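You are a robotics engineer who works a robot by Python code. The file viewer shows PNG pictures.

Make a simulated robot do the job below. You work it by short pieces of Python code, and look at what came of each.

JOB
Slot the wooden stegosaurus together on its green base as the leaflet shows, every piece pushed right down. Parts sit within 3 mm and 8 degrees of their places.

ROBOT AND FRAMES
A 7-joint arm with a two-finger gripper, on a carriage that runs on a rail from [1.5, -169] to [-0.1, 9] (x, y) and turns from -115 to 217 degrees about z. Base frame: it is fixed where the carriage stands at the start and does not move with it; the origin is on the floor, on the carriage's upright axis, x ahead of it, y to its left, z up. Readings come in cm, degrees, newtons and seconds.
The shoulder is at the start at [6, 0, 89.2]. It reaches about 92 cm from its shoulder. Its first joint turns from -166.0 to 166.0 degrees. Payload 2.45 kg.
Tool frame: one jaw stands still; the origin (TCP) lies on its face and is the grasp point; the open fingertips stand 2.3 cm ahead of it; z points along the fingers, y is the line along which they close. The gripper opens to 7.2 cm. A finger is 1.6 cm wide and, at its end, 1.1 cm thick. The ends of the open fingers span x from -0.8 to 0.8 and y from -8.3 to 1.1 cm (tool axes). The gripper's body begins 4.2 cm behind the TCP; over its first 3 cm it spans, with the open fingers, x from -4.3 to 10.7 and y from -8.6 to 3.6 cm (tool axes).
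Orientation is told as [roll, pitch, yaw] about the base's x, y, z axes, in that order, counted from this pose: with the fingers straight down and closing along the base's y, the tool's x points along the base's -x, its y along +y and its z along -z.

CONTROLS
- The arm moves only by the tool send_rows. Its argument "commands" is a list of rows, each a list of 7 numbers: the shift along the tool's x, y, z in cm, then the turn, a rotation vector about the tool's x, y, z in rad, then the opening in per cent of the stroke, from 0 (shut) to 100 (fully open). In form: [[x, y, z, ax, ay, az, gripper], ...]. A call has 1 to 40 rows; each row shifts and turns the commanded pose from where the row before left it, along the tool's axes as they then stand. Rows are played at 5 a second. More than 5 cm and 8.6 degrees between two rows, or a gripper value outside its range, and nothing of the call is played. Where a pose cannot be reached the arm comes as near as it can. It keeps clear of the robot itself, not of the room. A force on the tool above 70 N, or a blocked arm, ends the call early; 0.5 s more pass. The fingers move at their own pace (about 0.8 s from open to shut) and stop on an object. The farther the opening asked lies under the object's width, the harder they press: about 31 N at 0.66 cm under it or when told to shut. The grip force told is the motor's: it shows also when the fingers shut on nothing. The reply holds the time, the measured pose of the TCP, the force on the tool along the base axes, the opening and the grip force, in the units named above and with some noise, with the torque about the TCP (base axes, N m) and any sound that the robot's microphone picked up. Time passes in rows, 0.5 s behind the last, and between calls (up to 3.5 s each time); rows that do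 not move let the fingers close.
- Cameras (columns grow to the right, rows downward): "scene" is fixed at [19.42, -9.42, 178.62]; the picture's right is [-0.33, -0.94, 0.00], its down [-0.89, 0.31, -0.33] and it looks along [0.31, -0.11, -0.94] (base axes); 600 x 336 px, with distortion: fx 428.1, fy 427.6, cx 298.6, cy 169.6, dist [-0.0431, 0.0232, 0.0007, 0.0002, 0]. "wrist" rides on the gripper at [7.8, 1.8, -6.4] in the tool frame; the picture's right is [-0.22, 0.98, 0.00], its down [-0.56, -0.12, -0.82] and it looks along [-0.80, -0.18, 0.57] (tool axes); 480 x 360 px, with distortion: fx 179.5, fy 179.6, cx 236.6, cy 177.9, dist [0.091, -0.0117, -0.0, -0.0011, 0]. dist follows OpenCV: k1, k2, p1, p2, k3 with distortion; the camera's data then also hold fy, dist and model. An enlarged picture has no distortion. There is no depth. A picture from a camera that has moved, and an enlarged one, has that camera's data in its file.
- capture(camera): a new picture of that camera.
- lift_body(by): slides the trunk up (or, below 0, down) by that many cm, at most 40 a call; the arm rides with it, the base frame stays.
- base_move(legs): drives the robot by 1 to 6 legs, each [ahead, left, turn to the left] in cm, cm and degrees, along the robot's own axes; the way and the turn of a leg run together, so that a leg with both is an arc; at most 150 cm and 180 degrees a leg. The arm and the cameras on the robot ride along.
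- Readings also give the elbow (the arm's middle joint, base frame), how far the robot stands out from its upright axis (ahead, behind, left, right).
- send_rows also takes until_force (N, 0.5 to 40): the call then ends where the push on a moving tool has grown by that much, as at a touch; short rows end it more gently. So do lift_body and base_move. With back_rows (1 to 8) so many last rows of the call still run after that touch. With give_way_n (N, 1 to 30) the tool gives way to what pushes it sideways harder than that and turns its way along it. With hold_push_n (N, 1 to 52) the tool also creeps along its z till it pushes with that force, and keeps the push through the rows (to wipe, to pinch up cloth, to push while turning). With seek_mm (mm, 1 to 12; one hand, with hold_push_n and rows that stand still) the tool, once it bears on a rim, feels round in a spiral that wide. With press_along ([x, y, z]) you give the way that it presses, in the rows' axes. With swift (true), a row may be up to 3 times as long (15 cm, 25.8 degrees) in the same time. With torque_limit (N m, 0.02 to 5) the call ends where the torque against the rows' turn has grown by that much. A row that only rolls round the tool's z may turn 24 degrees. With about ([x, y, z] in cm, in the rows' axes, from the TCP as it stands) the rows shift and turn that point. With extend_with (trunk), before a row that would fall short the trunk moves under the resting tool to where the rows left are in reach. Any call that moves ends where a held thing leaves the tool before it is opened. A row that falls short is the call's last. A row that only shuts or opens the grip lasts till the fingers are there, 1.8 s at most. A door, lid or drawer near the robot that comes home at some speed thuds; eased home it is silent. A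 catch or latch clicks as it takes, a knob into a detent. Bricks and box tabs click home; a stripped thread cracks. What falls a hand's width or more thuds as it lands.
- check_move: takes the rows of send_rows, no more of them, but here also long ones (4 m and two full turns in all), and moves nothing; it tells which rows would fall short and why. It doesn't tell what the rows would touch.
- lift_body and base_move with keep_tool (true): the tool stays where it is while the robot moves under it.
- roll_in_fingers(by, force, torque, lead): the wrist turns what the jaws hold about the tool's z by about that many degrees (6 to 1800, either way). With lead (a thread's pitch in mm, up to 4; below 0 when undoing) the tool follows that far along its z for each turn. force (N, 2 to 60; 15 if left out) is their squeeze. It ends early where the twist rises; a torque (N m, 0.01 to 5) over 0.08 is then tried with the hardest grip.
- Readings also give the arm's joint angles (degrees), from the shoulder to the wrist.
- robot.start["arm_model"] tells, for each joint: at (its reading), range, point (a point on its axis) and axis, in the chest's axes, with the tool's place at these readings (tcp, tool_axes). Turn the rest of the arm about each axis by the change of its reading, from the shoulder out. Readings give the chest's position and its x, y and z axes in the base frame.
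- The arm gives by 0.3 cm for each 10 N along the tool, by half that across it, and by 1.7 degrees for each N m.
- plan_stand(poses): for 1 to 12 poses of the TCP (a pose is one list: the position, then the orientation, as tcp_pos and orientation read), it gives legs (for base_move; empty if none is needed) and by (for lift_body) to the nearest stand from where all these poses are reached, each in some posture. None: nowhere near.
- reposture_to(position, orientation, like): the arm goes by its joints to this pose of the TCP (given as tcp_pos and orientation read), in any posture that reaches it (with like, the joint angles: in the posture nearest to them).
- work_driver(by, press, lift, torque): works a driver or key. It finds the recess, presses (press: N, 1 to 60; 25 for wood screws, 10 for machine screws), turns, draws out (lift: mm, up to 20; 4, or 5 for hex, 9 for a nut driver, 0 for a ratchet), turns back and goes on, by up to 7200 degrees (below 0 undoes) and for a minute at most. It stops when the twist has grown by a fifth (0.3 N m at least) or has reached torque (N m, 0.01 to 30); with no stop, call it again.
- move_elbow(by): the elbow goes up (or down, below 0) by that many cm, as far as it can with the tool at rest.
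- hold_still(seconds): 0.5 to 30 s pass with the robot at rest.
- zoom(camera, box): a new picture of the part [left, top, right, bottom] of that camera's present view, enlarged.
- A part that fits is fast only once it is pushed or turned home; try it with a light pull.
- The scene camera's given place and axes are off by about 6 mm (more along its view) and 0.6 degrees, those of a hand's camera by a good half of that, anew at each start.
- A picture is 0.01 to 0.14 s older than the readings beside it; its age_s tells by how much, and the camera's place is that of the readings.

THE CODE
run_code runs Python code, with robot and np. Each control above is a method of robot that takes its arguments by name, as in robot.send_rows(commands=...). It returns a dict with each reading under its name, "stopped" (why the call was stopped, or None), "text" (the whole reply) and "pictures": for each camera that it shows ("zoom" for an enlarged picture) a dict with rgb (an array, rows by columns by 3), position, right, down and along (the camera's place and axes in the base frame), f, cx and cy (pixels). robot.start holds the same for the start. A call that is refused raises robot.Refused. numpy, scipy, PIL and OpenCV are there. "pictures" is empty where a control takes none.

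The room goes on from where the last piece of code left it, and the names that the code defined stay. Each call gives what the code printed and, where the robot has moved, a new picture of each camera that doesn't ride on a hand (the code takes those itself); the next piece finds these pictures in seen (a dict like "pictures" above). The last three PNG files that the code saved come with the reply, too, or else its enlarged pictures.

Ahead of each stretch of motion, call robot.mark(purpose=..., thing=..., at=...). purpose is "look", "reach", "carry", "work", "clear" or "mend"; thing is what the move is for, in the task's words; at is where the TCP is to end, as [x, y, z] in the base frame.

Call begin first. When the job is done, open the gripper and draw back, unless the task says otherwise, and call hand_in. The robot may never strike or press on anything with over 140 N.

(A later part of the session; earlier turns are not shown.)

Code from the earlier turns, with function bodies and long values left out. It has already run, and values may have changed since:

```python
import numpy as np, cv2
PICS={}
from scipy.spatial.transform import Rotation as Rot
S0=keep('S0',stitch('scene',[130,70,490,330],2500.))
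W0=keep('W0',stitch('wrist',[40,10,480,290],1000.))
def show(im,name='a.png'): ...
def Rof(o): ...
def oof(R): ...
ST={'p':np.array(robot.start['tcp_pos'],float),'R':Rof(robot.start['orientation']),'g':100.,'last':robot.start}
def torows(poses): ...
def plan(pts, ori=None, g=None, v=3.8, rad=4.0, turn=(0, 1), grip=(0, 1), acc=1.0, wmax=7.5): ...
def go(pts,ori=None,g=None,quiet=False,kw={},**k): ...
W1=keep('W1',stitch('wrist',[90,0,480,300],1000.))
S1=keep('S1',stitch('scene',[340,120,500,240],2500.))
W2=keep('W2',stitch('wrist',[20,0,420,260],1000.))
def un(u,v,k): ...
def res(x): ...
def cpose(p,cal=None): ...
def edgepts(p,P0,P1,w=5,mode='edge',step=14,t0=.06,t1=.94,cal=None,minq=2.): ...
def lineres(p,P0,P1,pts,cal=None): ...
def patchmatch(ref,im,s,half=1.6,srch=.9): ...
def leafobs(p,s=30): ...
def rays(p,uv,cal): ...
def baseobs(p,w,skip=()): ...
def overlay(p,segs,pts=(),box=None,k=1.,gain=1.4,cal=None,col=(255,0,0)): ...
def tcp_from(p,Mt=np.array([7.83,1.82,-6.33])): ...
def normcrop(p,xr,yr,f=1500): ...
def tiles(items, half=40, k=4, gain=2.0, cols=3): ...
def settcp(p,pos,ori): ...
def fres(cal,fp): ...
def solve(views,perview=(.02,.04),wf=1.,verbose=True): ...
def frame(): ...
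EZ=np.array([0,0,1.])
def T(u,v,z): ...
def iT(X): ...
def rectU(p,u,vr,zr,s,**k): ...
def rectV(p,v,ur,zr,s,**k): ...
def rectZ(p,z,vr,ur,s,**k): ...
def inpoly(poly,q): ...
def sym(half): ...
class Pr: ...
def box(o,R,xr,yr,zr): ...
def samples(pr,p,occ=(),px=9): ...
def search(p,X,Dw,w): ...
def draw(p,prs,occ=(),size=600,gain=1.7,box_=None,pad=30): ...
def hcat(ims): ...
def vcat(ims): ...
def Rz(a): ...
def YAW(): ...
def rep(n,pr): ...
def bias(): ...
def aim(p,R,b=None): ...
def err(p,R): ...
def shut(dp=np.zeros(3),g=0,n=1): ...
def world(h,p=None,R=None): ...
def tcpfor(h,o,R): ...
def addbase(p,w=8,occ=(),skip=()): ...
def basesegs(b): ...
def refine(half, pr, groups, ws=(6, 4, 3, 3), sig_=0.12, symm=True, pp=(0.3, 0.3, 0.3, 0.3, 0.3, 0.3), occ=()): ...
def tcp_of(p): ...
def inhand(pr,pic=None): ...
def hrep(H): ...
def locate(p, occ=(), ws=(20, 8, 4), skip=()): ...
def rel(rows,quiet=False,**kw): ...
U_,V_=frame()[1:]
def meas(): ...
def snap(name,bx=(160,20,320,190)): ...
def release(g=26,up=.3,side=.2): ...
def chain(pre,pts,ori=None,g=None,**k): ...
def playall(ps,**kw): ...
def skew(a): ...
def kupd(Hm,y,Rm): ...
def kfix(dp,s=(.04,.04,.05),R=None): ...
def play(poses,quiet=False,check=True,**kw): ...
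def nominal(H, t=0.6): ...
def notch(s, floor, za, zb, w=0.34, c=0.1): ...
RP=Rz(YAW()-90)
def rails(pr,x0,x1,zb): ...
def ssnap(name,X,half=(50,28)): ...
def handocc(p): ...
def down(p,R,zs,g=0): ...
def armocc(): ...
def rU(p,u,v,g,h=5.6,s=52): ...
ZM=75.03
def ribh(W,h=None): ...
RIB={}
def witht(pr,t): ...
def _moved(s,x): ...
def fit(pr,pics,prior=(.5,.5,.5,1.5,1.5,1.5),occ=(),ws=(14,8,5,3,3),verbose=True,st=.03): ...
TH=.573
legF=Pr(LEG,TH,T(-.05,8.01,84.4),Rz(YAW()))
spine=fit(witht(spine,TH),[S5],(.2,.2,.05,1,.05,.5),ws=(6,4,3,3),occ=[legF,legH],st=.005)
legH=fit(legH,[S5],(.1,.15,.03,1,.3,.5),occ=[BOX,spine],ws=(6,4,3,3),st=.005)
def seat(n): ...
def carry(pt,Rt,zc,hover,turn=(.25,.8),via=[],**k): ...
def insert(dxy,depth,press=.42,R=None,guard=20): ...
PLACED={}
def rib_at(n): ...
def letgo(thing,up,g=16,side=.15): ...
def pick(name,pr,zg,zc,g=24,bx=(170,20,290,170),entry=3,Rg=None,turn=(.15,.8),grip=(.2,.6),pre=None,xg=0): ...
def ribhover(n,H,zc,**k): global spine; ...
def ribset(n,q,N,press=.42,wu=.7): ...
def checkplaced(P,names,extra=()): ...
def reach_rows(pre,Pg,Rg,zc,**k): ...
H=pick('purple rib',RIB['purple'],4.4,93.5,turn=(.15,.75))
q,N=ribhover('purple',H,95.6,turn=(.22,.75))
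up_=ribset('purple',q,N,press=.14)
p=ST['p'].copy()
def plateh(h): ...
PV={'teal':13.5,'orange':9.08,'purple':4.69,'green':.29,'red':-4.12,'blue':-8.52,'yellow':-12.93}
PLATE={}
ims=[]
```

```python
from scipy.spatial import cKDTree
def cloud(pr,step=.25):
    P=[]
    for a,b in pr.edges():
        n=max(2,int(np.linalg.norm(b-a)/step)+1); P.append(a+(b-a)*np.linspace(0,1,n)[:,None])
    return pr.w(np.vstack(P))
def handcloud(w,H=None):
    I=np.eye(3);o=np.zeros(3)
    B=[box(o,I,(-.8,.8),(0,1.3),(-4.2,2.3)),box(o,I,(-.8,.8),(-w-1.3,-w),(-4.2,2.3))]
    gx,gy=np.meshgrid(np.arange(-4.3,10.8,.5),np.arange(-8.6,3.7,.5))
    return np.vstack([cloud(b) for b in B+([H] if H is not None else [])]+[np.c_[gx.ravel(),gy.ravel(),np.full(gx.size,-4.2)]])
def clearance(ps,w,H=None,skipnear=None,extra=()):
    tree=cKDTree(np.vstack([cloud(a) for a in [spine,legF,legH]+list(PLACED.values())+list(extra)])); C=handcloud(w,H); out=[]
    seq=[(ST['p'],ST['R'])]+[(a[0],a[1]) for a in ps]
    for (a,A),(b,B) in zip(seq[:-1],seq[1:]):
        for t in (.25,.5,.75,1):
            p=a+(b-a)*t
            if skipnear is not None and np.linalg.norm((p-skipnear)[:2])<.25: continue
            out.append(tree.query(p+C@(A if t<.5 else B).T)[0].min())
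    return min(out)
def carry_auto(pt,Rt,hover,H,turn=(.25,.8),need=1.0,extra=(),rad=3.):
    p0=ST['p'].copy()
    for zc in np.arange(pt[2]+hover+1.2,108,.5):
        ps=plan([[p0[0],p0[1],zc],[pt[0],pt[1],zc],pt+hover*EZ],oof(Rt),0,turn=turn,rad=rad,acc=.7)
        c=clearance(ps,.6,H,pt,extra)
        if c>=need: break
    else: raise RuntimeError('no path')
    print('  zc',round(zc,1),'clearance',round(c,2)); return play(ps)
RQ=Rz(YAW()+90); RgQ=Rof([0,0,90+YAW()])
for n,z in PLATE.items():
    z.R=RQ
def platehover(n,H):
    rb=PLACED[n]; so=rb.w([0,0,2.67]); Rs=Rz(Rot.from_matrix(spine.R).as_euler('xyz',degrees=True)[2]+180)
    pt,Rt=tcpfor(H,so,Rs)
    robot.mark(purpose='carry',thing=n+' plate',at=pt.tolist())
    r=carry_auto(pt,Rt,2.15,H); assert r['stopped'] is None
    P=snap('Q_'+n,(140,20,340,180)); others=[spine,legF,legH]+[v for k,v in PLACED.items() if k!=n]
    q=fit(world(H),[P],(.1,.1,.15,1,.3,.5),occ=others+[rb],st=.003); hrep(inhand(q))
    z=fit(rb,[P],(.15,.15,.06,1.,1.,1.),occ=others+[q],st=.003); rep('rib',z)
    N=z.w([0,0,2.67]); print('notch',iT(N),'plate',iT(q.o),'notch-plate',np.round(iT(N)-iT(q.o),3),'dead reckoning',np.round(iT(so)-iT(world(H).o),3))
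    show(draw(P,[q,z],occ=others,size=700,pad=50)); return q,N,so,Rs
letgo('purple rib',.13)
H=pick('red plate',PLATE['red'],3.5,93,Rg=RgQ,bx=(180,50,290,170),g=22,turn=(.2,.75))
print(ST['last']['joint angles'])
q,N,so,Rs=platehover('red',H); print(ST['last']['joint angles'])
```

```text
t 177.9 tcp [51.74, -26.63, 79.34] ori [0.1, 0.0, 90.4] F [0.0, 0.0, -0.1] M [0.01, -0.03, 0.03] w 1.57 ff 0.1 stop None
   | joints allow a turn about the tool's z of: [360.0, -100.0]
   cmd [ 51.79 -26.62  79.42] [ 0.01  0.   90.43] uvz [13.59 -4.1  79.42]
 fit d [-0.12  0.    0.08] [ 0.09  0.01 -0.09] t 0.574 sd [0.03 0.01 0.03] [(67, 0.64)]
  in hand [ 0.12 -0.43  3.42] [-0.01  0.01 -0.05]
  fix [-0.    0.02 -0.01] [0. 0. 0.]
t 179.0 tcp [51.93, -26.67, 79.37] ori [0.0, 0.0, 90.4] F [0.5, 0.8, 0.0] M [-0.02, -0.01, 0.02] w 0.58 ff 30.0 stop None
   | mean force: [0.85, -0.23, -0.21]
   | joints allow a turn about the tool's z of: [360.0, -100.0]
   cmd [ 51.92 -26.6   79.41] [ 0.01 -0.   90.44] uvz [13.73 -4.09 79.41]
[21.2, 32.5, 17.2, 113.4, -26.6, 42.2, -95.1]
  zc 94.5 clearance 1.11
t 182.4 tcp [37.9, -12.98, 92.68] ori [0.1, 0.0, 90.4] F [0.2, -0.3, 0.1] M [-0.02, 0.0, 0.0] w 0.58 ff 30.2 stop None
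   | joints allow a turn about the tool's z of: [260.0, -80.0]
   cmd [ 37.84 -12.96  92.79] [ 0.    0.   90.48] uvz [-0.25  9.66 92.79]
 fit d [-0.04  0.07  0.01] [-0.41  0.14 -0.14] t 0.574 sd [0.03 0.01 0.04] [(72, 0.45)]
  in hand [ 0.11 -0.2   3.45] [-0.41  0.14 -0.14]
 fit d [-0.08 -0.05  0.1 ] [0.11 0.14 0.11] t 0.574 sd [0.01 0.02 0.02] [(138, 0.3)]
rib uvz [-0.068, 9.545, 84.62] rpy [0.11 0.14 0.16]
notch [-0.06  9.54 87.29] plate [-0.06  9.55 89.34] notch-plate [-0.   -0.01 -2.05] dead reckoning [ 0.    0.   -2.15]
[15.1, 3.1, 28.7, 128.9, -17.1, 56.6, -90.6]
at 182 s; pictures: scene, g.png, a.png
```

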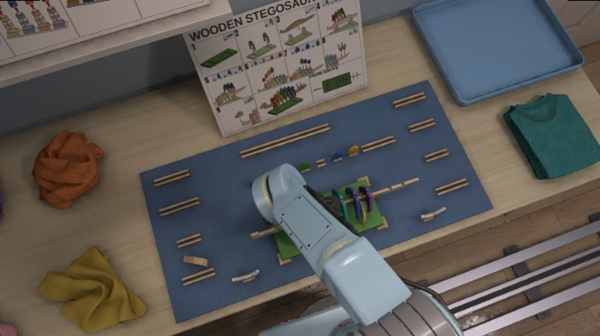

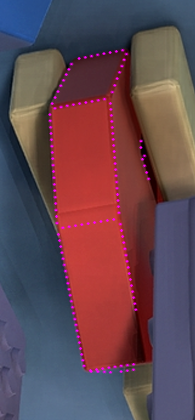

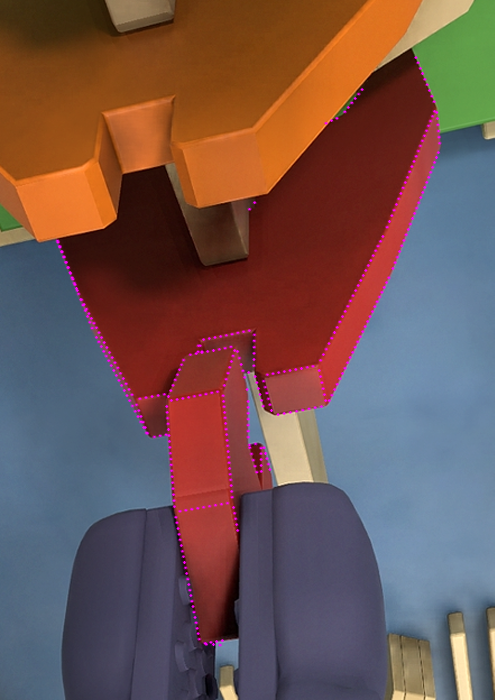

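```python
def plateset(n,q,N,so,Rs,press=.35):
    d=iT(N)-iT(q.o); dr=iT(so)-iT(world(H).o)
    du=.9*d[0]; dv=.7*d[1]+.3*dr[1]; depth=-(d[2]+dr[2])/2; z0=ST['p'][2]
    r=insert(du*U_+dv*V_,depth,press,guard=16)
    F=r['ft_force'][2]; trav=z0-ST['p'][2]-F*.03
    assert r['stopped'] is None and abs(trav-depth)<.22,(trav,depth)
    if F<2:
        r=play([(ST['p']-.1*EZ,ST['R'],0)]*2); F=r['ft_force'][2]
    PLACED['p_'+n]=Pr(PLATE[n].poly,TH,so,Rs); return max(0,F*.03-.03)
def zclear(Pg,Rg,g=22,need=1.2,**k):
    for zc in np.arange(ST['p'][2]+2.5,106,.5):
        ps=reach_rows([],Pg,Rg,zc,entry=3,m0=.4,m1=.12,g=g,**k)
        c=clearance(ps,1.6,None,ST['p'])
        if c>=need: print('  reach zc',round(zc,1),round(c,2)); return zc
    raise RuntimeError('no path')
def nextplate(n):
    global H,q,N,so,Rs
    zc=zclear(PLATE[n].w([0,.3,3.5]),RgQ)
    H=pick(n+' plate',PLATE[n],3.5,zc,Rg=RgQ,bx=(180,50,290,170),g=22)
    q,N,so,Rs=platehover(n,H)
up_=plateset('red',q,N,so,Rs,press=.16)
letgo('red plate',up_,g=18)
nextplate('orange')
```

```text
t 184.3 tcp [37.85, -12.93, 90.63] ori [0.0, 0.0, 90.4] F [-0.1, -0.2, 5.3] M [0.01, 0.01, 0.0] w 0.58 ff 30.0 stop None
   | joints allow a turn about the tool's z of: [260.0, -90.0]
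   cmd [ 37.84 -12.97  90.53] [ 0.    0.   90.48] uvz [-0.26  9.66 90.53]
  expected travel 2.10, by force 2.10, by reading 2.16
  reach zc 95.2 1.72
t 188.6 tcp [51.77, -13.42, 79.32] ori [0.3, 0.0, 90.3] F [0.1, -0.3, 0.4] M [-0.01, -0.03, 0.02] w 1.56 ff 0.0 stop None
   | joints allow a turn about the tool's z of: [360.0, -120.0]
   cmd [ 51.69 -13.41  79.42] [ 0.01  0.   90.43] uvz [13.59  9.11 79.42]
 fit d [-0.1   0.1   0.04] [ 0.13  0.   -0.05] t 0.574 sd [0.05 0.02 0.06] [(60, 0.21)]
  in hand [ 0.1  -0.34  3.45] [-0.17  0.    0.08]
  fix [ 0.01  0.01 -0.  ] [ 0. -0. -0.]
t 190.0 tcp [51.82, -13.41, 79.33] ori [0.1, -0.1, 90.5] F [1.0, 0.1, 1.0] M [-0.01, -0.06, 0.03] w 0.6 ff 30.1 stop None
   | mean force: [1.41, -0.4, 0.11]
   | joints allow a turn about the tool's z of: [360.0, -120.0]
   cmd [ 51.75 -13.4   79.42] [ 0.01  0.   90.43] uvz [13.65  9.12 79.42]
  zc 95.5 clearance 1.3
t 193.3 tcp [38.05, -16.15, 93.86] ori [0.2, -0.1, 90.5] F [0.6, 0.3, -0.2] M [0.01, -0.01, 0.03] w 0.6 ff 29.7 stop None
   | joints allow a turn about the tool's z of: [270.0, -70.0]
   cmd [ 37.87 -16.17  93.83] [ 0.01 -0.   90.48] uvz [-0.25  6.45 93.83]
 fit d [-0.06  0.07  0.08] [-0.22  0.16  0.35] t 0.575 sd [0.03 0.01 0.04] [(78, 0.41)]
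  in hand [ 0.11 -0.2   3.39] [-0.22  0.16  0.35]
 fit d [-0.12 -0.04  0.01] [ 0.42 -0.03 -0.12] t 0.576 sd [0.   0.01 0.02] [(181, 0.58)]
rib uvz [-0.107, 6.352, 85.548] rpy [ 0.42 -0.03 -0.07]
notch [-0.11  6.33 88.22] plate [-0.06  6.35 90.44] notch-plate [-0.05 -0.01 -2.22] dead reckoning [ 0.01 -0.01 -2.15]
at 193 s; pictures: scene, g.png, a.png
```

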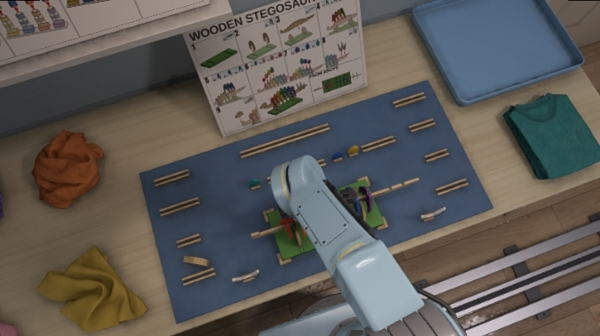

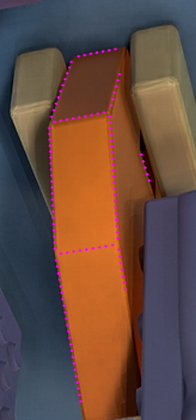

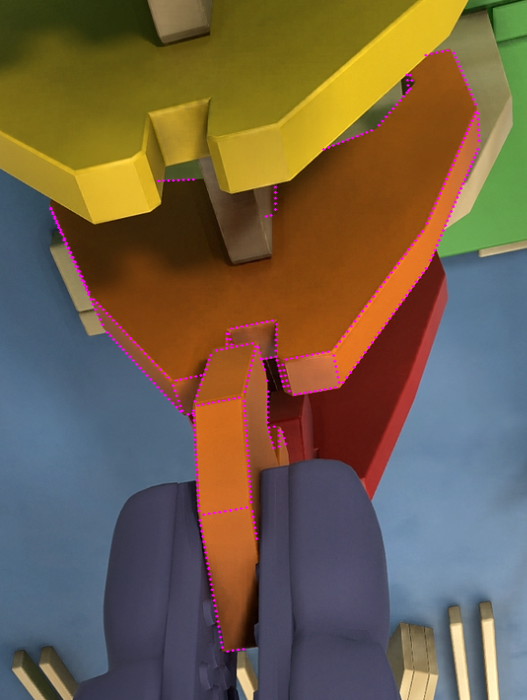

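```python
up_=plateset('orange',q,N,so,Rs,press=.32)
letgo('orange plate',up_,g=18)
nextplate('yellow')
```

```text
t 195.2 tcp [37.87, -16.16, 91.78] ori [-0.1, 0.0, 90.3] F [0.5, 0.3, 9.1] M [0.04, 0.0, -0.05] w 0.6 ff 30.4 stop None
   | joints allow a turn about the tool's z of: [270.0, -80.0]
   cmd [ 37.83 -16.19  91.32] [ 0.01 -0.   90.48] uvz [-0.29  6.44 91.32]
  expected travel 2.18, by force 2.23, by reading 2.05
  reach zc 96.6 1.47
t 200.0 tcp [51.91, -35.45, 79.29] ori [0.3, -0.3, 90.2] F [0.5, -0.6, -0.3] M [-0.01, -0.01, 0.01] w 1.58 ff 0.1 stop None
   | joints allow a turn about the tool's z of: [360.0, -90.0]
   cmd [ 51.86 -35.44  79.42] [ 0.01 -0.01 90.43] uvz [ 13.6  -12.92  79.42]
 fit d [-0.09  0.07  0.05] [0.07 0.   0.05] t 0.574 sd [0.04 0.02 0.06] [(68, 0.23)]
  in hand [ 0.1  -0.37  3.44] [-0.22  0.31  0.28]
  fix [ 0.01  0.01 -0.01] [ 0.   -0.    0.01]
t 201.4 tcp [52.11, -35.43, 79.29] ori [-0.2, -0.1, 90.3] F [-0.2, -0.6, -0.2] M [0.0, -0.03, -0.01] w 0.61 ff 30.0 stop None
   | mean force: [0.42, 0.1, 0.35]
   | joints allow a turn about the tool's z of: [360.0, -90.0]
   cmd [ 51.95 -35.43  79.42] [ 0.01 -0.01 90.44] uvz [ 13.69 -12.91  79.42]
  zc 96.1 clearance 1.3
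t 204.9 tcp [37.94, -19.49, 94.44] ori [0.1, -0.2, 90.3] F [-0.1, 0.2, -0.2] M [-0.01, -0.01, 0.01] w 0.61 ff 30.0 stop None
   | joints allow a turn about the tool's z of: [270.0, -60.0]
   cmd [ 37.9  -19.37  94.41] [ 0.   -0.01 90.48] uvz [-0.25  3.26 94.41]
 fit d [-0.05  0.08  0.09] [-0.09  0.12  0.15] t 0.574 sd [0.04 0.01 0.06] [(86, 0.26)]
  in hand [ 0.12 -0.19  3.37] [-0.09  0.12  0.15]
 fit d [-0.06 -0.03  0.04] [0.36 0.02 0.  ] t 0.576 sd [0.   0.01 0.02] [(193, 0.4)]
rib uvz [-0.041, 3.17, 86.166] rpy [0.36 0.02 0.05]
notch [-0.04  3.15 88.84] plate [-0.07  3.15 91.03] notch-plate [ 0.03 -0.   -2.2 ] dead reckoning [ 0.   -0.01 -2.15]
at 205 s; pictures: scene, g.png, a.png
```

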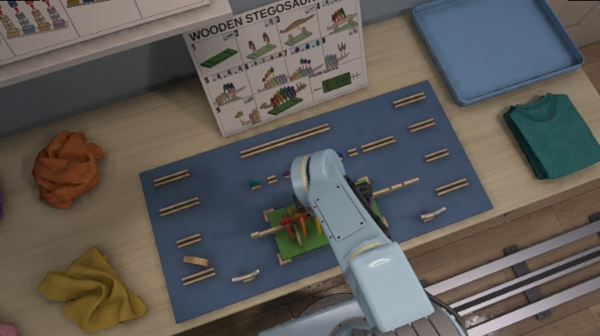

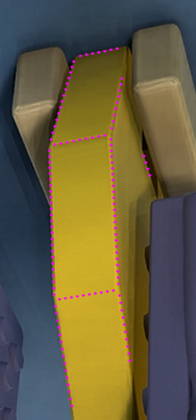

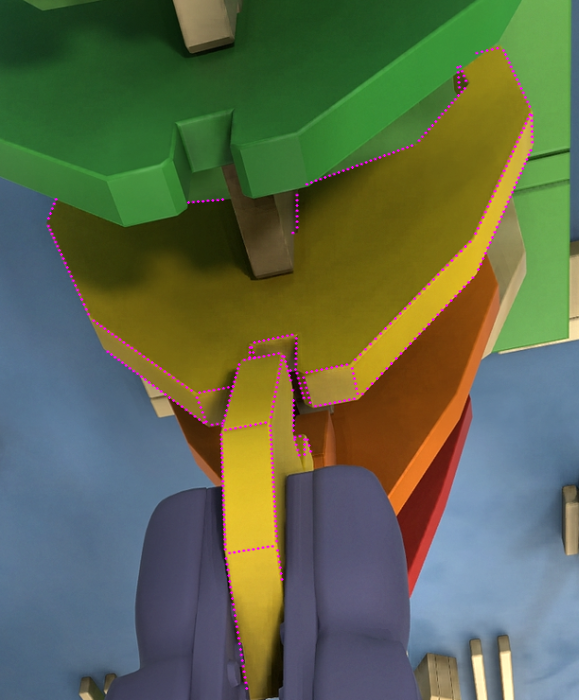

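```python
_pick=pick
def pick(*a,**k):
    h=_pick(*a,**k); h.o[1]=-.21; return h
up_=plateset('yellow',q,N,so,Rs,press=.35)
letgo('yellow plate',up_,g=18)
nextplate('green')
```

```text
t 206.9 tcp [37.98, -19.38, 92.21] ori [-0.1, -0.2, 90.3] F [0.0, 0.8, 11.5] M [-0.01, 0.0, 0.0] w 0.61 ff 30.1 stop None
   | joints allow a turn about the tool's z of: [270.0, -70.0]
   cmd [ 37.92 -19.37  91.88] [ 0.   -0.01 90.48] uvz [-0.22  3.25 91.88]
  expected travel 2.17, by force 2.18, by reading 2.20
  reach zc 98.2 1.24
t 211.5 tcp [51.73, -22.38, 79.58] ori [0.0, -0.1, 90.3] F [-1.0, 0.2, -0.6] M [0.01, 0.01, 0.01] w 1.6 ff 0.0 stop None
   | joints allow a turn about the tool's z of: [360.0, -110.0]
   cmd [ 51.77 -22.23  79.44] [-0.   -0.   90.43] uvz [13.6   0.29 79.44]
 fit d [0.01 0.04 0.02] [ 0.1 -0.   0.1] t 0.573 sd [0.05 0.02 0.07] [(64, 0.29)]
  in hand [-0.01 -0.39  3.48] [0.1  0.1  0.24]
  fix [ 0.01 -0.   -0.  ] [-0. -0. -0.]
t 212.6 tcp [51.94, -22.27, 79.43] ori [-0.1, -0.1, 90.3] F [0.8, -0.4, -0.6] M [0.01, 0.02, 0.0] w 0.61 ff 29.8 stop None
   | mean force: [-0.13, -0.01, 0.12]
   | joints allow a turn about the tool's z of: [360.0, -110.0]
   cmd [ 51.87 -22.23  79.43] [-0.   -0.   90.43] uvz [13.7   0.29 79.43]
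  zc 96.3 clearance 1.09
t 215.9 tcp [38.05, -22.66, 94.55] ori [-0.1, -0.1, 90.3] F [0.7, 0.9, -0.1] M [0.0, -0.01, 0.01] w 0.61 ff 29.5 stop None
   | joints allow a turn about the tool's z of: [280.0, -60.0]
   cmd [ 37.98 -22.64  94.63] [-0.   -0.   90.48] uvz [-0.18 -0.01 94.63]
 fit d [-0.09  0.02  0.05] [0.02 0.03 0.16] t 0.574 sd [0.04 0.01 0.06] [(85, 0.28)]
  in hand [ 0.08 -0.19  3.44] [0.02 0.03 0.16]
 fit d [-0.06 -0.05  0.07] [ 0.32  0.01 -0.18] t 0.577 sd [0.   0.01 0.01] [(252, 0.44)]
rib uvz [-0.039, -0.057, 86.397] rpy [ 0.32  0.01 -0.13]
notch [-0.04 -0.07 89.07] plate [ 0.01 -0.09 91.19] notch-plate [-0.05  0.01 -2.12] dead reckoning [-0.01 -0.01 -2.15]
at 216 s; pictures: scene, g.png, a.png
```

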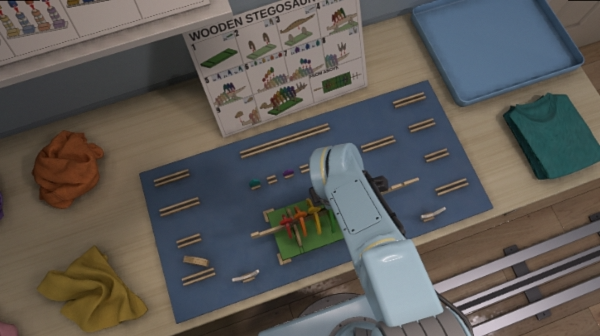

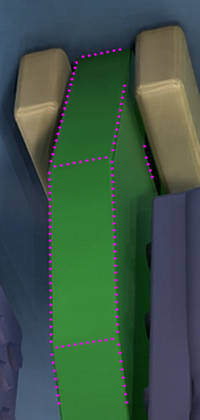

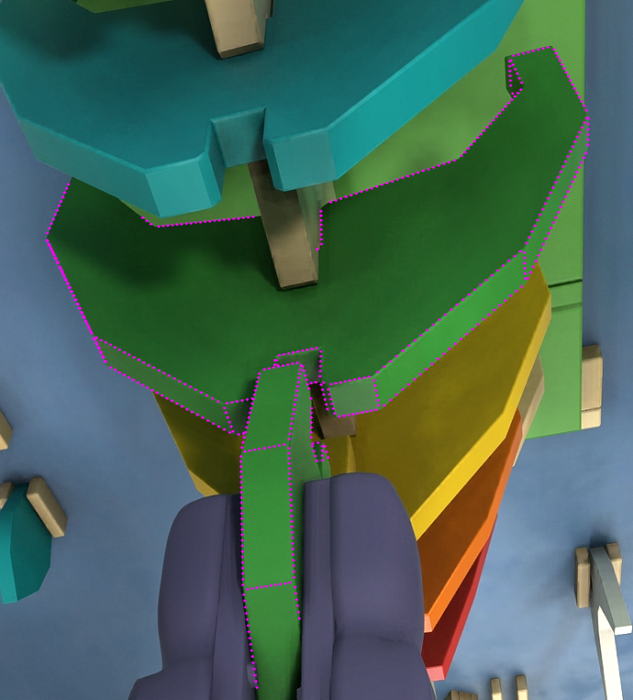

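```python
up_=plateset('green',q,N,so,Rs,press=.35)
letgo('green plate',up_,g=18)
nextplate('teal')
```

```text
t 217.9 tcp [37.93, -22.69, 92.65] ori [-0.4, 0.1, 90.4] F [0.0, 0.3, 8.8] M [-0.03, 0.0, 0.01] w 0.61 ff 29.9 stop None
   | joints allow a turn about the tool's z of: [280.0, -60.0]
   cmd [ 37.93 -22.63  92.15] [-0.   -0.   90.48] uvz [-0.23 -0.   92.15]
  expected travel 2.13, by force 2.22, by reading 1.98
  reach zc 98.9 1.4
t 222.9 tcp [51.67, -9.04, 79.34] ori [0.2, 0.1, 90.2] F [0.1, -0.3, 0.4] M [0.03, 0.01, -0.01] w 1.63 ff 0.2 stop None
   | joints allow a turn about the tool's z of: [360.0, -120.0]
   cmd [51.67 -9.   79.43] [ 0.01  0.   90.43] uvz [13.61 13.52 79.43]
 fit d [-0.11  0.13 -0.01] [0.01 0.   0.05] t 0.573 sd [0.05 0.02 0.07] [(59, 0.2)]
  in hand [ 0.1 -0.3  3.5] [-0.19 -0.1   0.29]
  fix [0.02 0.01 0.  ] [ 0.   -0.   -0.01]
t 224.3 tcp [51.7, -9.04, 79.35] ori [0.1, 0.1, 90.2] F [1.5, 0.1, -0.1] M [0.02, -0.09, 0.03] w 0.59 ff 29.9 stop None
   | mean force: [1.24, 0.07, 0.09]
   | joints allow a turn about the tool's z of: [360.0, -120.0]
   cmd [51.7  -8.99 79.43] [ 0.    0.   90.42] uvz [13.63 13.53 79.43]
  zc 98.6 clearance 1.07
t 228.2 tcp [38.05, -25.78, 94.47] ori [0.2, 0.1, 90.2] F [-1.1, 0.5, -0.4] M [-0.01, 0.01, -0.01] w 0.59 ff 29.9 stop None
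   | joints allow a turn about the tool's z of: [280.0, -50.0]
   cmd [ 38.01 -25.77  94.45] [ 0.01  0.   90.48] uvz [-0.18 -3.15 94.45]
 fit d [-0.09  0.02  0.05] [ 0.03 -0.   -0.09] t 0.575 sd [0.04 0.01 0.06] [(84, 0.37)]
  in hand [ 0.14 -0.19  3.44] [ 0.03 -0.   -0.09]
 fit d [-0.03 -0.12  0.03] [ 0.1   0.14 -0.22] t 0.575 sd [0.   0.01 0.01] [(225, 0.5)]
rib uvz [-0.004, -3.319, 86.153] rpy [ 0.1   0.14 -0.17]
notch [ 0.   -3.32 88.82] plate [-0.  -3.3 91. ] notch-plate [ 0.   -0.03 -2.18] dead reckoning [ 0.01  0.01 -2.15]
at 228 s; pictures: scene, g.png, a.png
```

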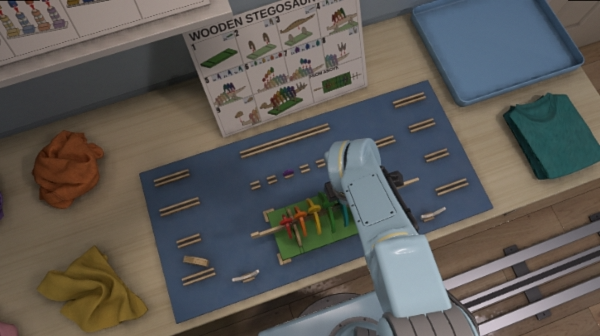

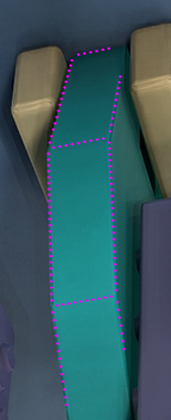

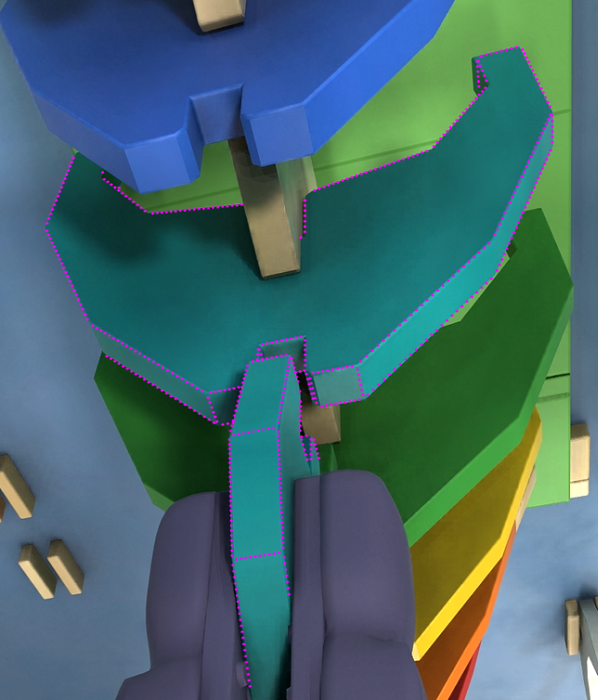

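```python
up_=plateset('teal',q,N,so,Rs,press=.35)
letgo('teal plate',up_,g=18)
nextplate('blue')
```

```text
t 230.1 tcp [38.11, -25.89, 92.3] ori [0.1, 0.2, 90.2] F [-0.4, 0.0, 8.2] M [0.0, 0.02, 0.0] w 0.59 ff 30.2 stop None
   | joints allow a turn about the tool's z of: [280.0, -60.0]
   cmd [ 38.01 -25.79  91.93] [ 0.01  0.   90.48] uvz [-0.18 -3.17 91.93]
  expected travel 2.16, by force 2.27, by reading 2.15
  reach zc 98.6 1.63
t 234.7 tcp [51.92, -31.19, 79.42] ori [0.0, 0.2, 90.2] F [-0.7, 0.1, 0.4] M [-0.01, -0.02, 0.0] w 1.6 ff 0.1 stop None
   | joints allow a turn about the tool's z of: [360.0, -100.0]
   cmd [ 51.83 -31.03  79.43] [-0.    0.   90.43] uvz [13.6  -8.52 79.43]
 fit d [0.03 0.06 0.07] [-0.08  0.01 -0.03] t 0.573 sd [0.05 0.02 0.07] [(59, 0.5)]
  in hand [-0.05 -0.36  3.44] [-0.08 -0.19  0.2 ]
  fix [ 0.01 -0.   -0.01] [ 0. -0.  0.]
t 236.1 tcp [51.93, -31.09, 79.52] ori [-0.2, 0.4, 90.2] F [1.8, 0.4, 0.7] M [-0.01, -0.07, -0.01] w 0.6 ff 29.9 stop None
   | mean force: [1.68, 0.16, 0.06]
   | joints allow a turn about the tool's z of: [360.0, -100.0]
   cmd [ 51.91 -31.04  79.42] [-0.    0.   90.43] uvz [13.67 -8.52 79.42]
  zc 96.0 clearance 1.04
t 239.5 tcp [38.16, -29.17, 93.9] ori [-0.1, 0.3, 90.1] F [-0.4, 0.2, -0.3] M [-0.01, -0.01, 0.02] w 0.6 ff 30.4 stop None
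   | joints allow a turn about the tool's z of: [290.0, -50.0]
   cmd [ 38.04 -29.06  93.82] [ 0.    0.01 90.48] uvz [-0.18 -6.44 93.82]
 fit d [-0.12  0.02  0.05] [0.1  0.25 0.05] t 0.575 sd [0.03 0.01 0.04] [(82, 0.45)]
  in hand [ 0.09 -0.19  3.41] [0.1  0.25 0.05]
 fit d [ 0.03  0.02 -0.11] [-0.07  0.13 -0.02] t 0.575 sd [0.01 0.01 0.02] [(198, 0.47)]
rib uvz [0.053, -6.381, 85.425] rpy [-0.07  0.13  0.02]
notch [ 0.06 -6.38 88.09] plate [ 0.02 -6.55 90.41] notch-plate [ 0.04  0.17 -2.32] dead reckoning [-0.01  0.02 -2.15]
at 240 s; pictures: scene, g.png, a.png
```

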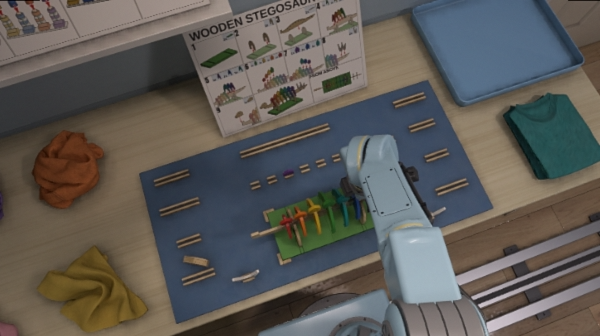

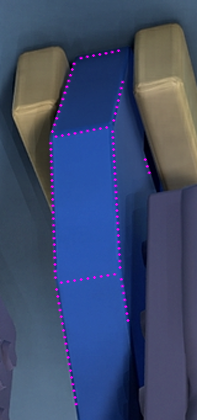

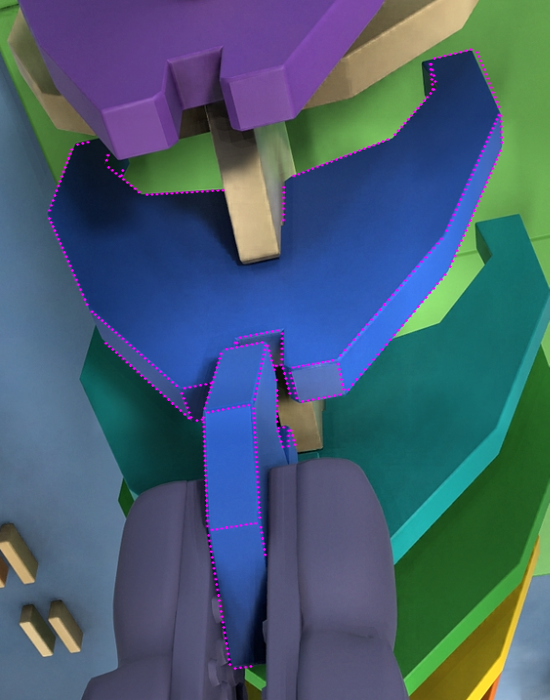

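```python
N2=N-.07*V_+.07*EZ
up_=plateset('blue',q,N2,so,Rs,press=.35)
letgo('blue plate',up_,g=18)
nextplate('purple')
```

```text
t 241.7 tcp [38.16, -29.0, 91.64] ori [-0.2, 0.4, 90.1] F [-0.2, -0.7, 11.8] M [0.02, -0.01, 0.02] w 0.6 ff 30.1 stop None
   | joints allow a turn about the tool's z of: [290.0, -60.0]
   cmd [ 38.07 -28.99  91.27] [ 0.    0.01 90.48] uvz [-0.14 -6.37 91.27]
  expected travel 2.20, by force 2.20, by reading 2.18
  reach zc 97.6 1.86
t 246.7 tcp [51.78, -17.86, 79.41] ori [0.2, 0.1, 90.4] F [0.1, 0.2, -0.4] M [-0.02, -0.01, -0.02] w 1.58 ff 0.2 stop None
   | joints allow a turn about the tool's z of: [360.0, -110.0]
   cmd [ 51.73 -17.82  79.42] [ 0.01  0.   90.43] uvz [13.6   4.7  79.42]
 fit d [-0.12  0.08  0.08] [-0.3   0.01  0.19] t 0.571 sd [0.03 0.01 0.04] [(62, 0.43)]
  in hand [ 0.11 -0.35  3.42] [-0.5  -0.09  0.23]
  fix [ 0.01  0.02 -0.01] [ 0. -0.  0.]
t 248.1 tcp [51.9, -17.78, 79.35] ori [0.2, 0.1, 90.4] F [-0.8, 0.2, -0.1] M [0.01, 0.03, 0.02] w 0.59 ff 29.5 stop None
   | mean force: [-0.32, -0.19, 0.19]
   | joints allow a turn about the tool's z of: [360.0, -110.0]
   cmd [ 51.8  -17.8   79.41] [ 0.01  0.   90.43] uvz [13.67  4.72 79.41]
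  zc 97.0 clearance 1.08
t 251.9 tcp [38.12, -32.14, 92.78] ori [0.2, 0.1, 90.4] F [-0.1, -0.4, 0.4] M [0.01, -0.01, -0.02] w 0.59 ff 30.0 stop None
   | joints allow a turn about the tool's z of: [300.0, -50.0]
   cmd [ 38.06 -32.17  92.8 ] [ 0.01  0.   90.48] uvz [-0.18 -9.55 92.8 ]
 fit d [-0.04  0.02  0.07] [-0.27  0.05  0.39] t 0.574 sd [0.03 0.01 0.04] [(73, 0.37)]
  in hand [ 0.1  -0.19  3.38] [-0.27  0.05  0.39]
 fit d [ 0.01 -0.1   0.04] [-0.03  0.26  0.16] t 0.575 sd [0.   0.01 0.02] [(198, 0.53)]
rib uvz [0.038, -9.704, 84.563] rpy [-0.03  0.26  0.2 ]
notch [ 0.05 -9.7  87.23] plate [ 0.   -9.65 89.42] notch-plate [ 0.05 -0.05 -2.19] dead reckoning [ 0.01  0.01 -2.15]
at 252 s; pictures: scene, g.png, a.png
```

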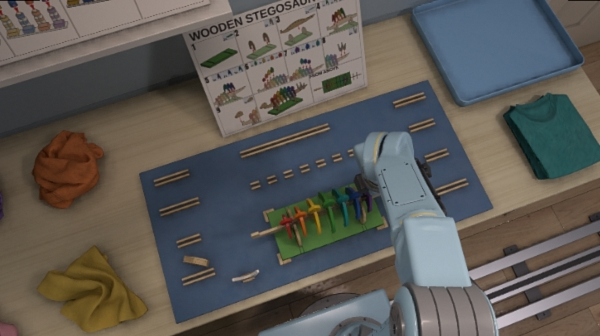

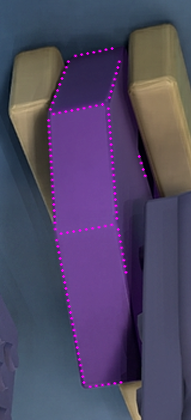

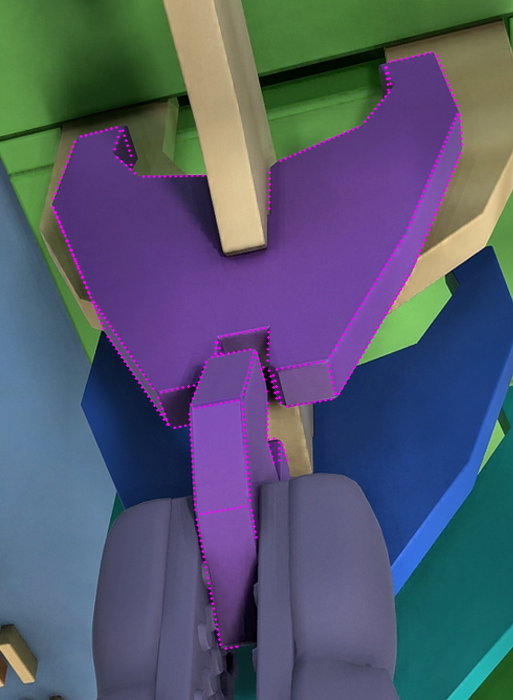

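```python
up_=plateset('purple',q,N,so,Rs,press=.18)
show(hcat([rectU(x,-7.3,(-19.5,-28.5),(74.5,82.5),60,gain=g,grid=.5) for x,g in ((S1,1.3),(W0,1.6))]),'a.png')
show(hcat([rectU(W2,-6.7,(26,17),(74.5,82.5),60,gain=2,grid=.5),rectU(PICS['Q_green'],-6.7,(26,17),(74.5,82.5),60,gain=2,grid=.5)]),'b.png')
show(hcat([rectZ(S0,75.9,(26,17),(-10,-4),60,grid=.5),rectZ(S1,75.9,(-19.5,-28.5),(-10,-4),60,grid=.5)]),'c.png')
```

```text
t 253.9 tcp [38.2, -32.28, 90.6] ori [0.1, 0.1, 90.2] F [-0.5, -0.3, 6.3] M [-0.02, -0.02, 0.03] w 0.59 ff 30.0 stop None
   | joints allow a turn about the tool's z of: [300.0, -50.0]
   cmd [ 38.1  -32.2   90.45] [ 0.01  0.   90.48] uvz [-0.13 -9.58 90.45]
  expected travel 2.17, by force 2.16, by reading 2.20
at 254 s; pictures: scene, a.png, b.png, c.png
```

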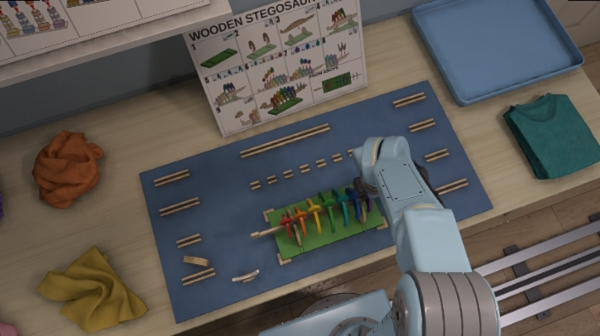

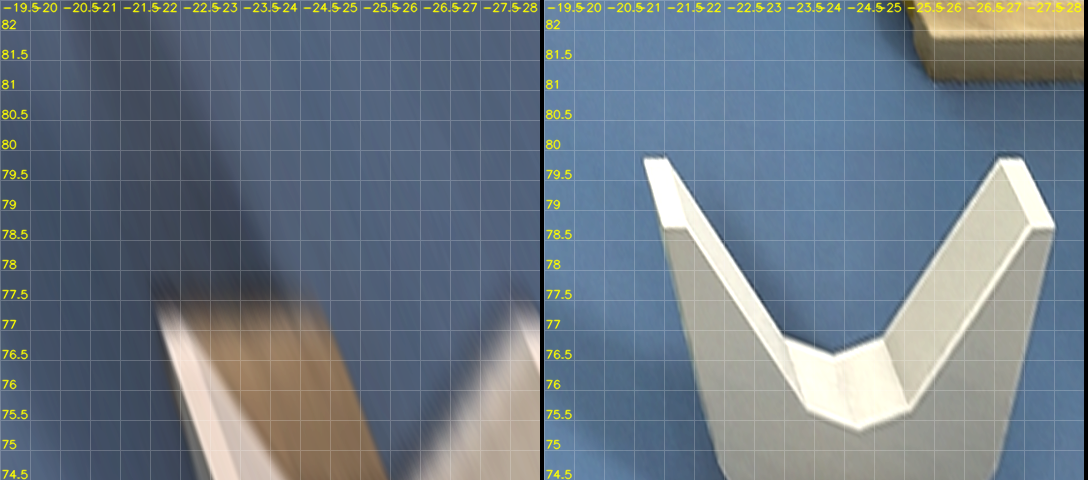

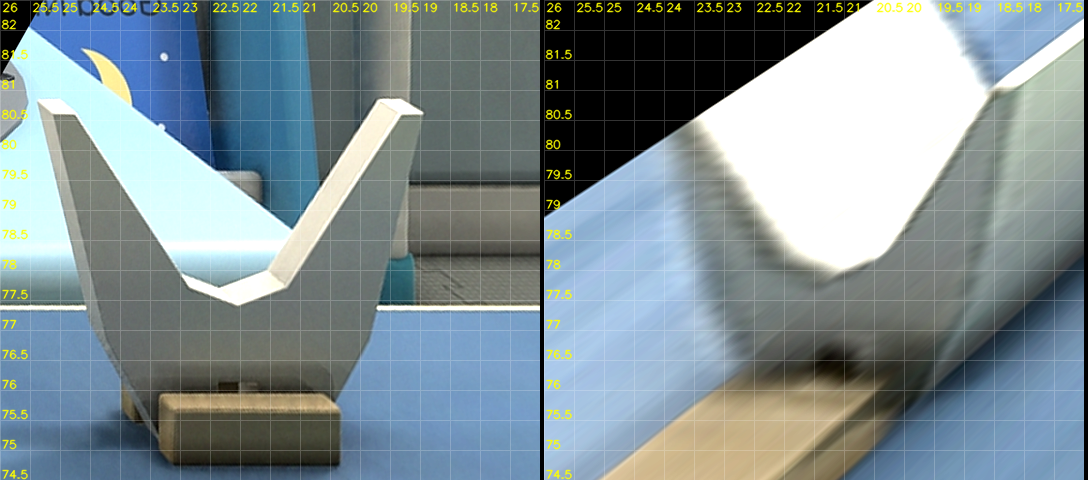

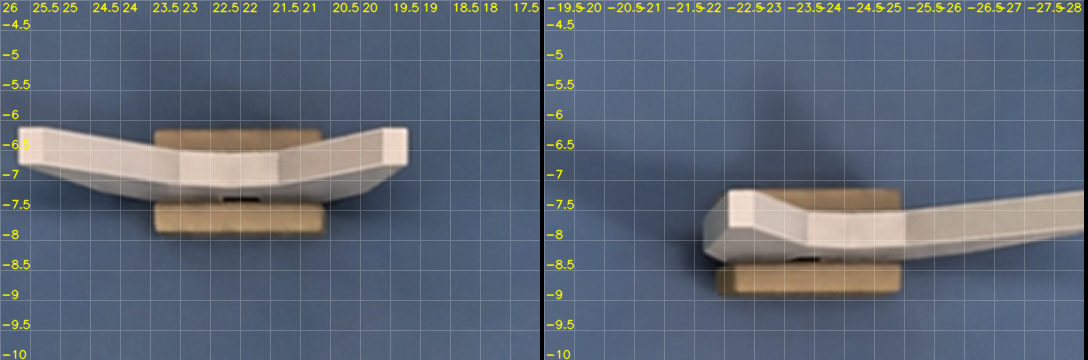

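```python
SKh=[(.34,0),(.34,-.98),(.44,-1.1),(1.3,-1.1),(2.2,.57),(3.1,4.5),(2.7,4.5),(.8,1.6),(0,1.3)]
sL=Pr(sym(SKh),TH,T(-7.0,22.03,ZM+1.1),RP); sR_=Pr(sym(SKh),TH,T(-8.02,-24.03,ZM+1.1),RP)
ocs=rails(sL,-1.4,1.4,-1.1)+rails(sR_,-1.4,1.4,-1.1)
hh,qq=refine(SKh,[sL,sR_],[[S0,W2],[S1,W0,W1]],ws=(8,5,3,3),sig_=.06,pp=(.1,.1,.02,.1,.1,.15),occ=ocs)
SPK=qq
for z in qq: z.oc=ocs; rep('spike',z)
show(hcat([draw(p,[z],occ=ocs,size=260,pad=15) for p,z in ((S0,qq[0]),(W2,qq[0]),(S1,qq[1]),(W0,qq[1]),(W1,qq[1]))]))
Rg=Rof([0,0,-90+YAW()]); Pg=SPK[0].w([1.9,.3,3.1]); print(iT(Pg))
# the half turn goes by way of yaw 0
_plan=plan
def plan(pts,ori=None,g=None,**k):
    if ori is None: return _plan(pts,ori,g,**k)
    y0=oof(ST['R'])[2]; dy=ori[2]-y0
    if abs(dy)<170: return _plan(pts,ori,g,**k)
    ps=_plan(pts,[ori[0],ori[1],y0+dy/2],g,**dict(k,wmax=k.get('wmax',8.3)/2))
    return [(p,Rof([ori[0],ori[1],y0+2*(((oof(R)[2]-y0)+180)%360-180)]),gg) for p,R,gg in ps]
sv=dict(ST); ST['p']=ST['p']+.16*EZ
zc=zclear(Pg,Rg,turn=(.1,.85)); ps=reach_rows([],Pg,Rg,zc,entry=4,m0=.4,m1=.12,g=22,turn=(.1,.85)); print(len(ps),clearance(ps,1.6,None,ST['p']))
ST.update(sv); print(robot.check_move(commands=torows(ps))['text'])
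for a in ps[::3]: print(iT(a[0]),oof(a[1]))
```

```text
[(63, 0.17), (181, 0.19), (64, 0.34), (113, 0.3), (86, 0.29)]
[[0.34, 0.0], [0.33, -0.98], [0.44, -1.1], [1.22, -1.06], [2.18, 0.63], [3.09, 4.48], [2.72, 4.47], [0.81, 1.57], [0.0, 1.28]]
spike uvz [-7.007, 22.03, 76.131] rpy [ -0.02  -0.01 -90.01]
spike uvz [-7.994, -24.023, 76.129] rpy [  0.02   0.01 -90.01]
[-6.71 20.13 79.23]
  reach zc 97.1 1.33
35 1.3304937201461402
every row is in reach
[-0.13 -9.58 90.78] [ 0.    0.   90.48]
[-0.13 -9.58 93.23] [ 0.    0.   90.48]
[-0.59 -7.36 97.06] [ 0.   0.  79.6]
[-1.68 -2.16 97.11] [ 0.    0.   55.27]
[-2.76  3.04 97.11] [ 0.    0.   30.95]
[-3.84  8.25 97.11] [0.   0.   6.62]
[-4.92 13.46 97.11] [  0.     0.   -17.71]
[-6.   18.63 96.87] [  0.     0.   -42.03]
[-6.31 20.13 92.16] [  0.     0.   -66.36]
[-6.31 20.13 86.85] [  0.     0.   -89.56]
[-6.37 20.13 81.83] [  0.     0.   -89.56]
[-6.57 20.13 79.39] [  0.     0.   -89.56]
at 254 s; pictures: scene, a.png
```

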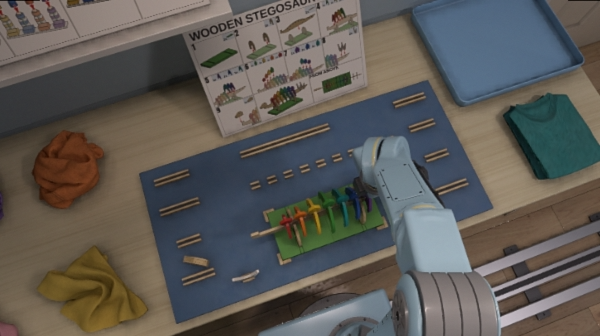

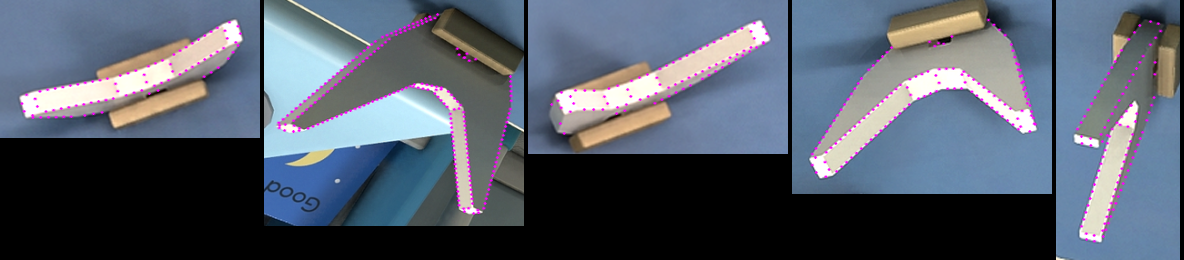

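```python
TN=[(15.5,1.78),(18.7,1.65)]
def spikehover(i,H):
    so=spine.w([TN[i][0],0,TN[i][1]]); Rs=Rz(Rot.from_matrix(spine.R).as_euler('xyz',degrees=True)[2]+90)
    pt,Rt=tcpfor(H,so,Rs)
    robot.mark(purpose='carry',thing='tail spike',at=pt.tolist())
    r=carry_auto(pt,Rt,2.5,H,turn=(.2,.75),need=1.3); assert r['stopped'] is None
    P=snap('K%d'%i,(110,0,350,180)); others=[legF,legH]+list(PLACED.values())
    q=fit(world(H),[P],(.1,.1,.15,1,.5,.5),occ=[spine]+others,st=.003); hrep(inhand(q))
    sp=fit(spine,[P],(.15,.1,.1,.3,.1,.2),occ=[q]+others,st=.003); rep('spine',sp)
    N=sp.w([TN[i][0],0,TN[i][1]]); print('notch',iT(N),'spike',iT(q.o),'notch-spike',np.round(iT(N)-iT(q.o),3),'dead reckoning',np.round(iT(so)-iT(world(H).o),3))
    show(draw(P,[q,sp],occ=others,size=900,box_=[0,0,3000,3000])); return q,N,so,Rs
letgo('purple plate',up_,g=18)
H=pick('tail spike',SPK[0],3.1,zc,Rg=Rg,bx=(140,20,290,180),g=22,entry=4,turn=(.1,.85),xg=1.9); hrep(H)
q,N,so,Rs=spikehover(0,H)
```

```text
t 262.7 tcp [31.44, -2.56, 79.38] ori [-0.2, -0.1, -89.8] F [0.6, 0.3, -1.1] M [-0.03, -0.02, -0.01] w 1.6 ff 0.0 stop None
   | joints allow a turn about the tool's z of: [170.0, -260.0]
   cmd [31.43 -2.54 79.24] [ -0.01   0.   -89.57] uvz [-6.58 20.13 79.24]
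 fit d [-0.   -0.03 -0.04] [-0.19  0.04 -0.22] t 0.571 sd [0.01 0.01 0.02] [(166, 0.48)]
  in hand [ 1.9  -0.44  3.15] [-0.01  0.13  0.  ]
  fix [0.   0.   0.01] [ 0.  0. -0.]
t 263.7 tcp [31.36, -2.56, 79.4] ori [-0.2, -0.1, -89.8] F [-0.4, 0.1, -0.9] M [0.05, 0.0, 0.04] w 0.59 ff 30.7 stop None
   | mean force: [-0.65, -0.34, 0.25]
   | joints allow a turn about the tool's z of: [170.0, -260.0]
   cmd [31.28 -2.54 79.25] [ -0.01   0.   -89.57] uvz [-6.73 20.13 79.25]
  in hand [ 1.9  -0.21  3.13] [0. 0. 0.]
  zc 97.6 clearance 1.4
t 270.3 tcp [40.17, -38.03, 89.28] ori [0.1, 0.2, 0.1] F [0.9, 0.0, -0.2] M [0.0, 0.01, 0.02] w 0.59 ff 30.6 stop None
   | joints allow a turn about the tool's z of: [220.0, -170.0]
   cmd [ 40.21 -37.9   89.37] [0.   0.   0.48] uvz [  1.93 -15.3   89.37]
 fit d [-0.07 -0.01 -0.02] [ 0.09  0.28 -0.37] t 0.576 sd [0.02 0.01 0.02] [(176, 0.51)]
  in hand [ 1.98 -0.22  3.15] [ 0.09  0.28 -0.37]
 fit d [-0.1   0.01 -0.01] [ 0.33 -0.03  0.08] t 0.580 sd [0.01 0.02 0.03] [(267, 0.48)]
spine uvz [0.022, 0.095, 81.946] rpy [  0.22  -0.04 -89.87]
notch [  0.05 -15.4   83.74] spike [ -0.05 -15.5   86.23] notch-spike [ 0.11  0.09 -2.49] dead reckoning [ 0.01 -0.01 -2.5 ]
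at 270 s; pictures: scene, g.png, a.png
```

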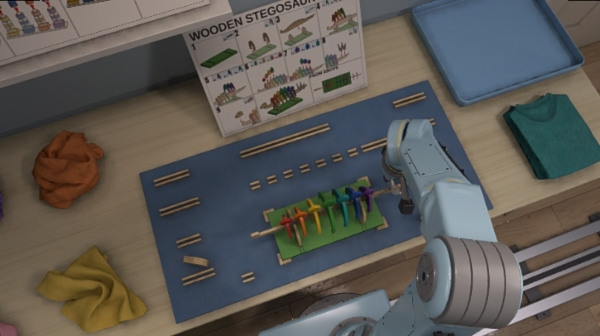

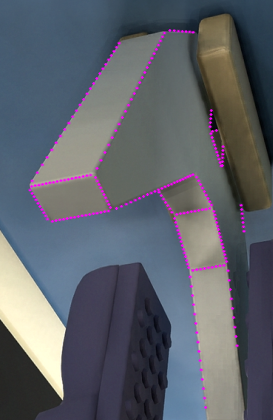

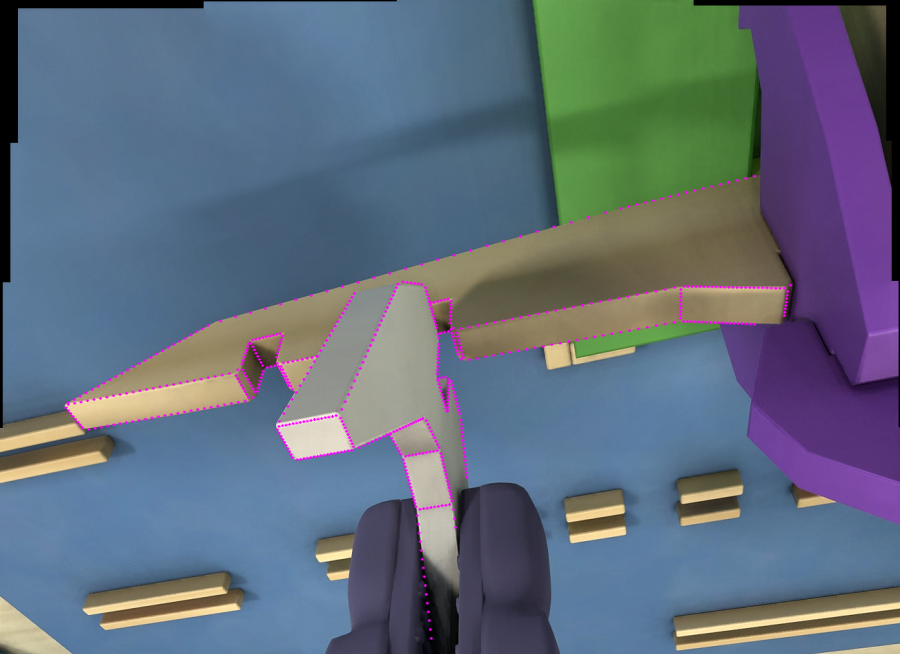

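```python
def spikecheck(i,name):
    P=snap(name,(110,10,350,180)); others=[legF,legH]+list(PLACED.values())
    q=fit(world(H),[P],(.1,.1,.15,1,.5,.5),occ=[spine]+others,st=.003); hrep(inhand(q))
    sp=fit(spine,[P],(.1,.1,.3,.3,1.5,.2),occ=[q]+others,st=.003,ws=(25,14,8,5,3,3)); rep('spine',sp)
    N=sp.w([TN[i][0],0,TN[i][1]]); print('notch',iT(N),'spike',iT(q.o),'notch-spike',np.round(iT(N)-iT(q.o),3))
    show(draw(P,[q,sp],occ=others,size=700,box_=[0,0,3000,3000])); return q,N
p=ST['p']+.08*U_+.085*V_
r=play(down(p,ST['R'],(.25,.65,1.05,1.35,1.6,1.78)),until_force=5,check=False)
q,N=spikecheck(0,'K0b')
```

```text
t 271.8 tcp [40.28, -37.85, 87.62] ori [0.1, 0.2, 0.0] F [0.0, 0.7, -0.1] M [0.0, 0.0, -0.02] w 0.59 ff 30.4 stop None
   | joints allow a turn about the tool's z of: [350.0, -170.0]
   cmd [ 40.29 -37.82  87.59] [0.   0.   0.48] uvz [  2.01 -15.21  87.59]
 fit d [-0.08 -0.01 -0.01] [ 0.    0.29 -0.34] t 0.574 sd [0.02 0.01 0.02] [(156, 0.55)]
  in hand [ 1.98 -0.22  3.13] [-0.    0.29 -0.34]
 fit d [-0.06  0.06  0.01] [ 0.37 -0.03  0.  ] t 0.580 sd [0.01 0.02 0.04] [(266, 0.64)]
spine uvz [0.078, 0.051, 81.97] rpy [  0.26  -0.05 -89.95]
notch [  0.08 -15.45  83.76] spike [  0.02 -15.41  84.46] notch-spike [ 0.07 -0.04 -0.69]
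at 272 s; pictures: scene, a.png
```

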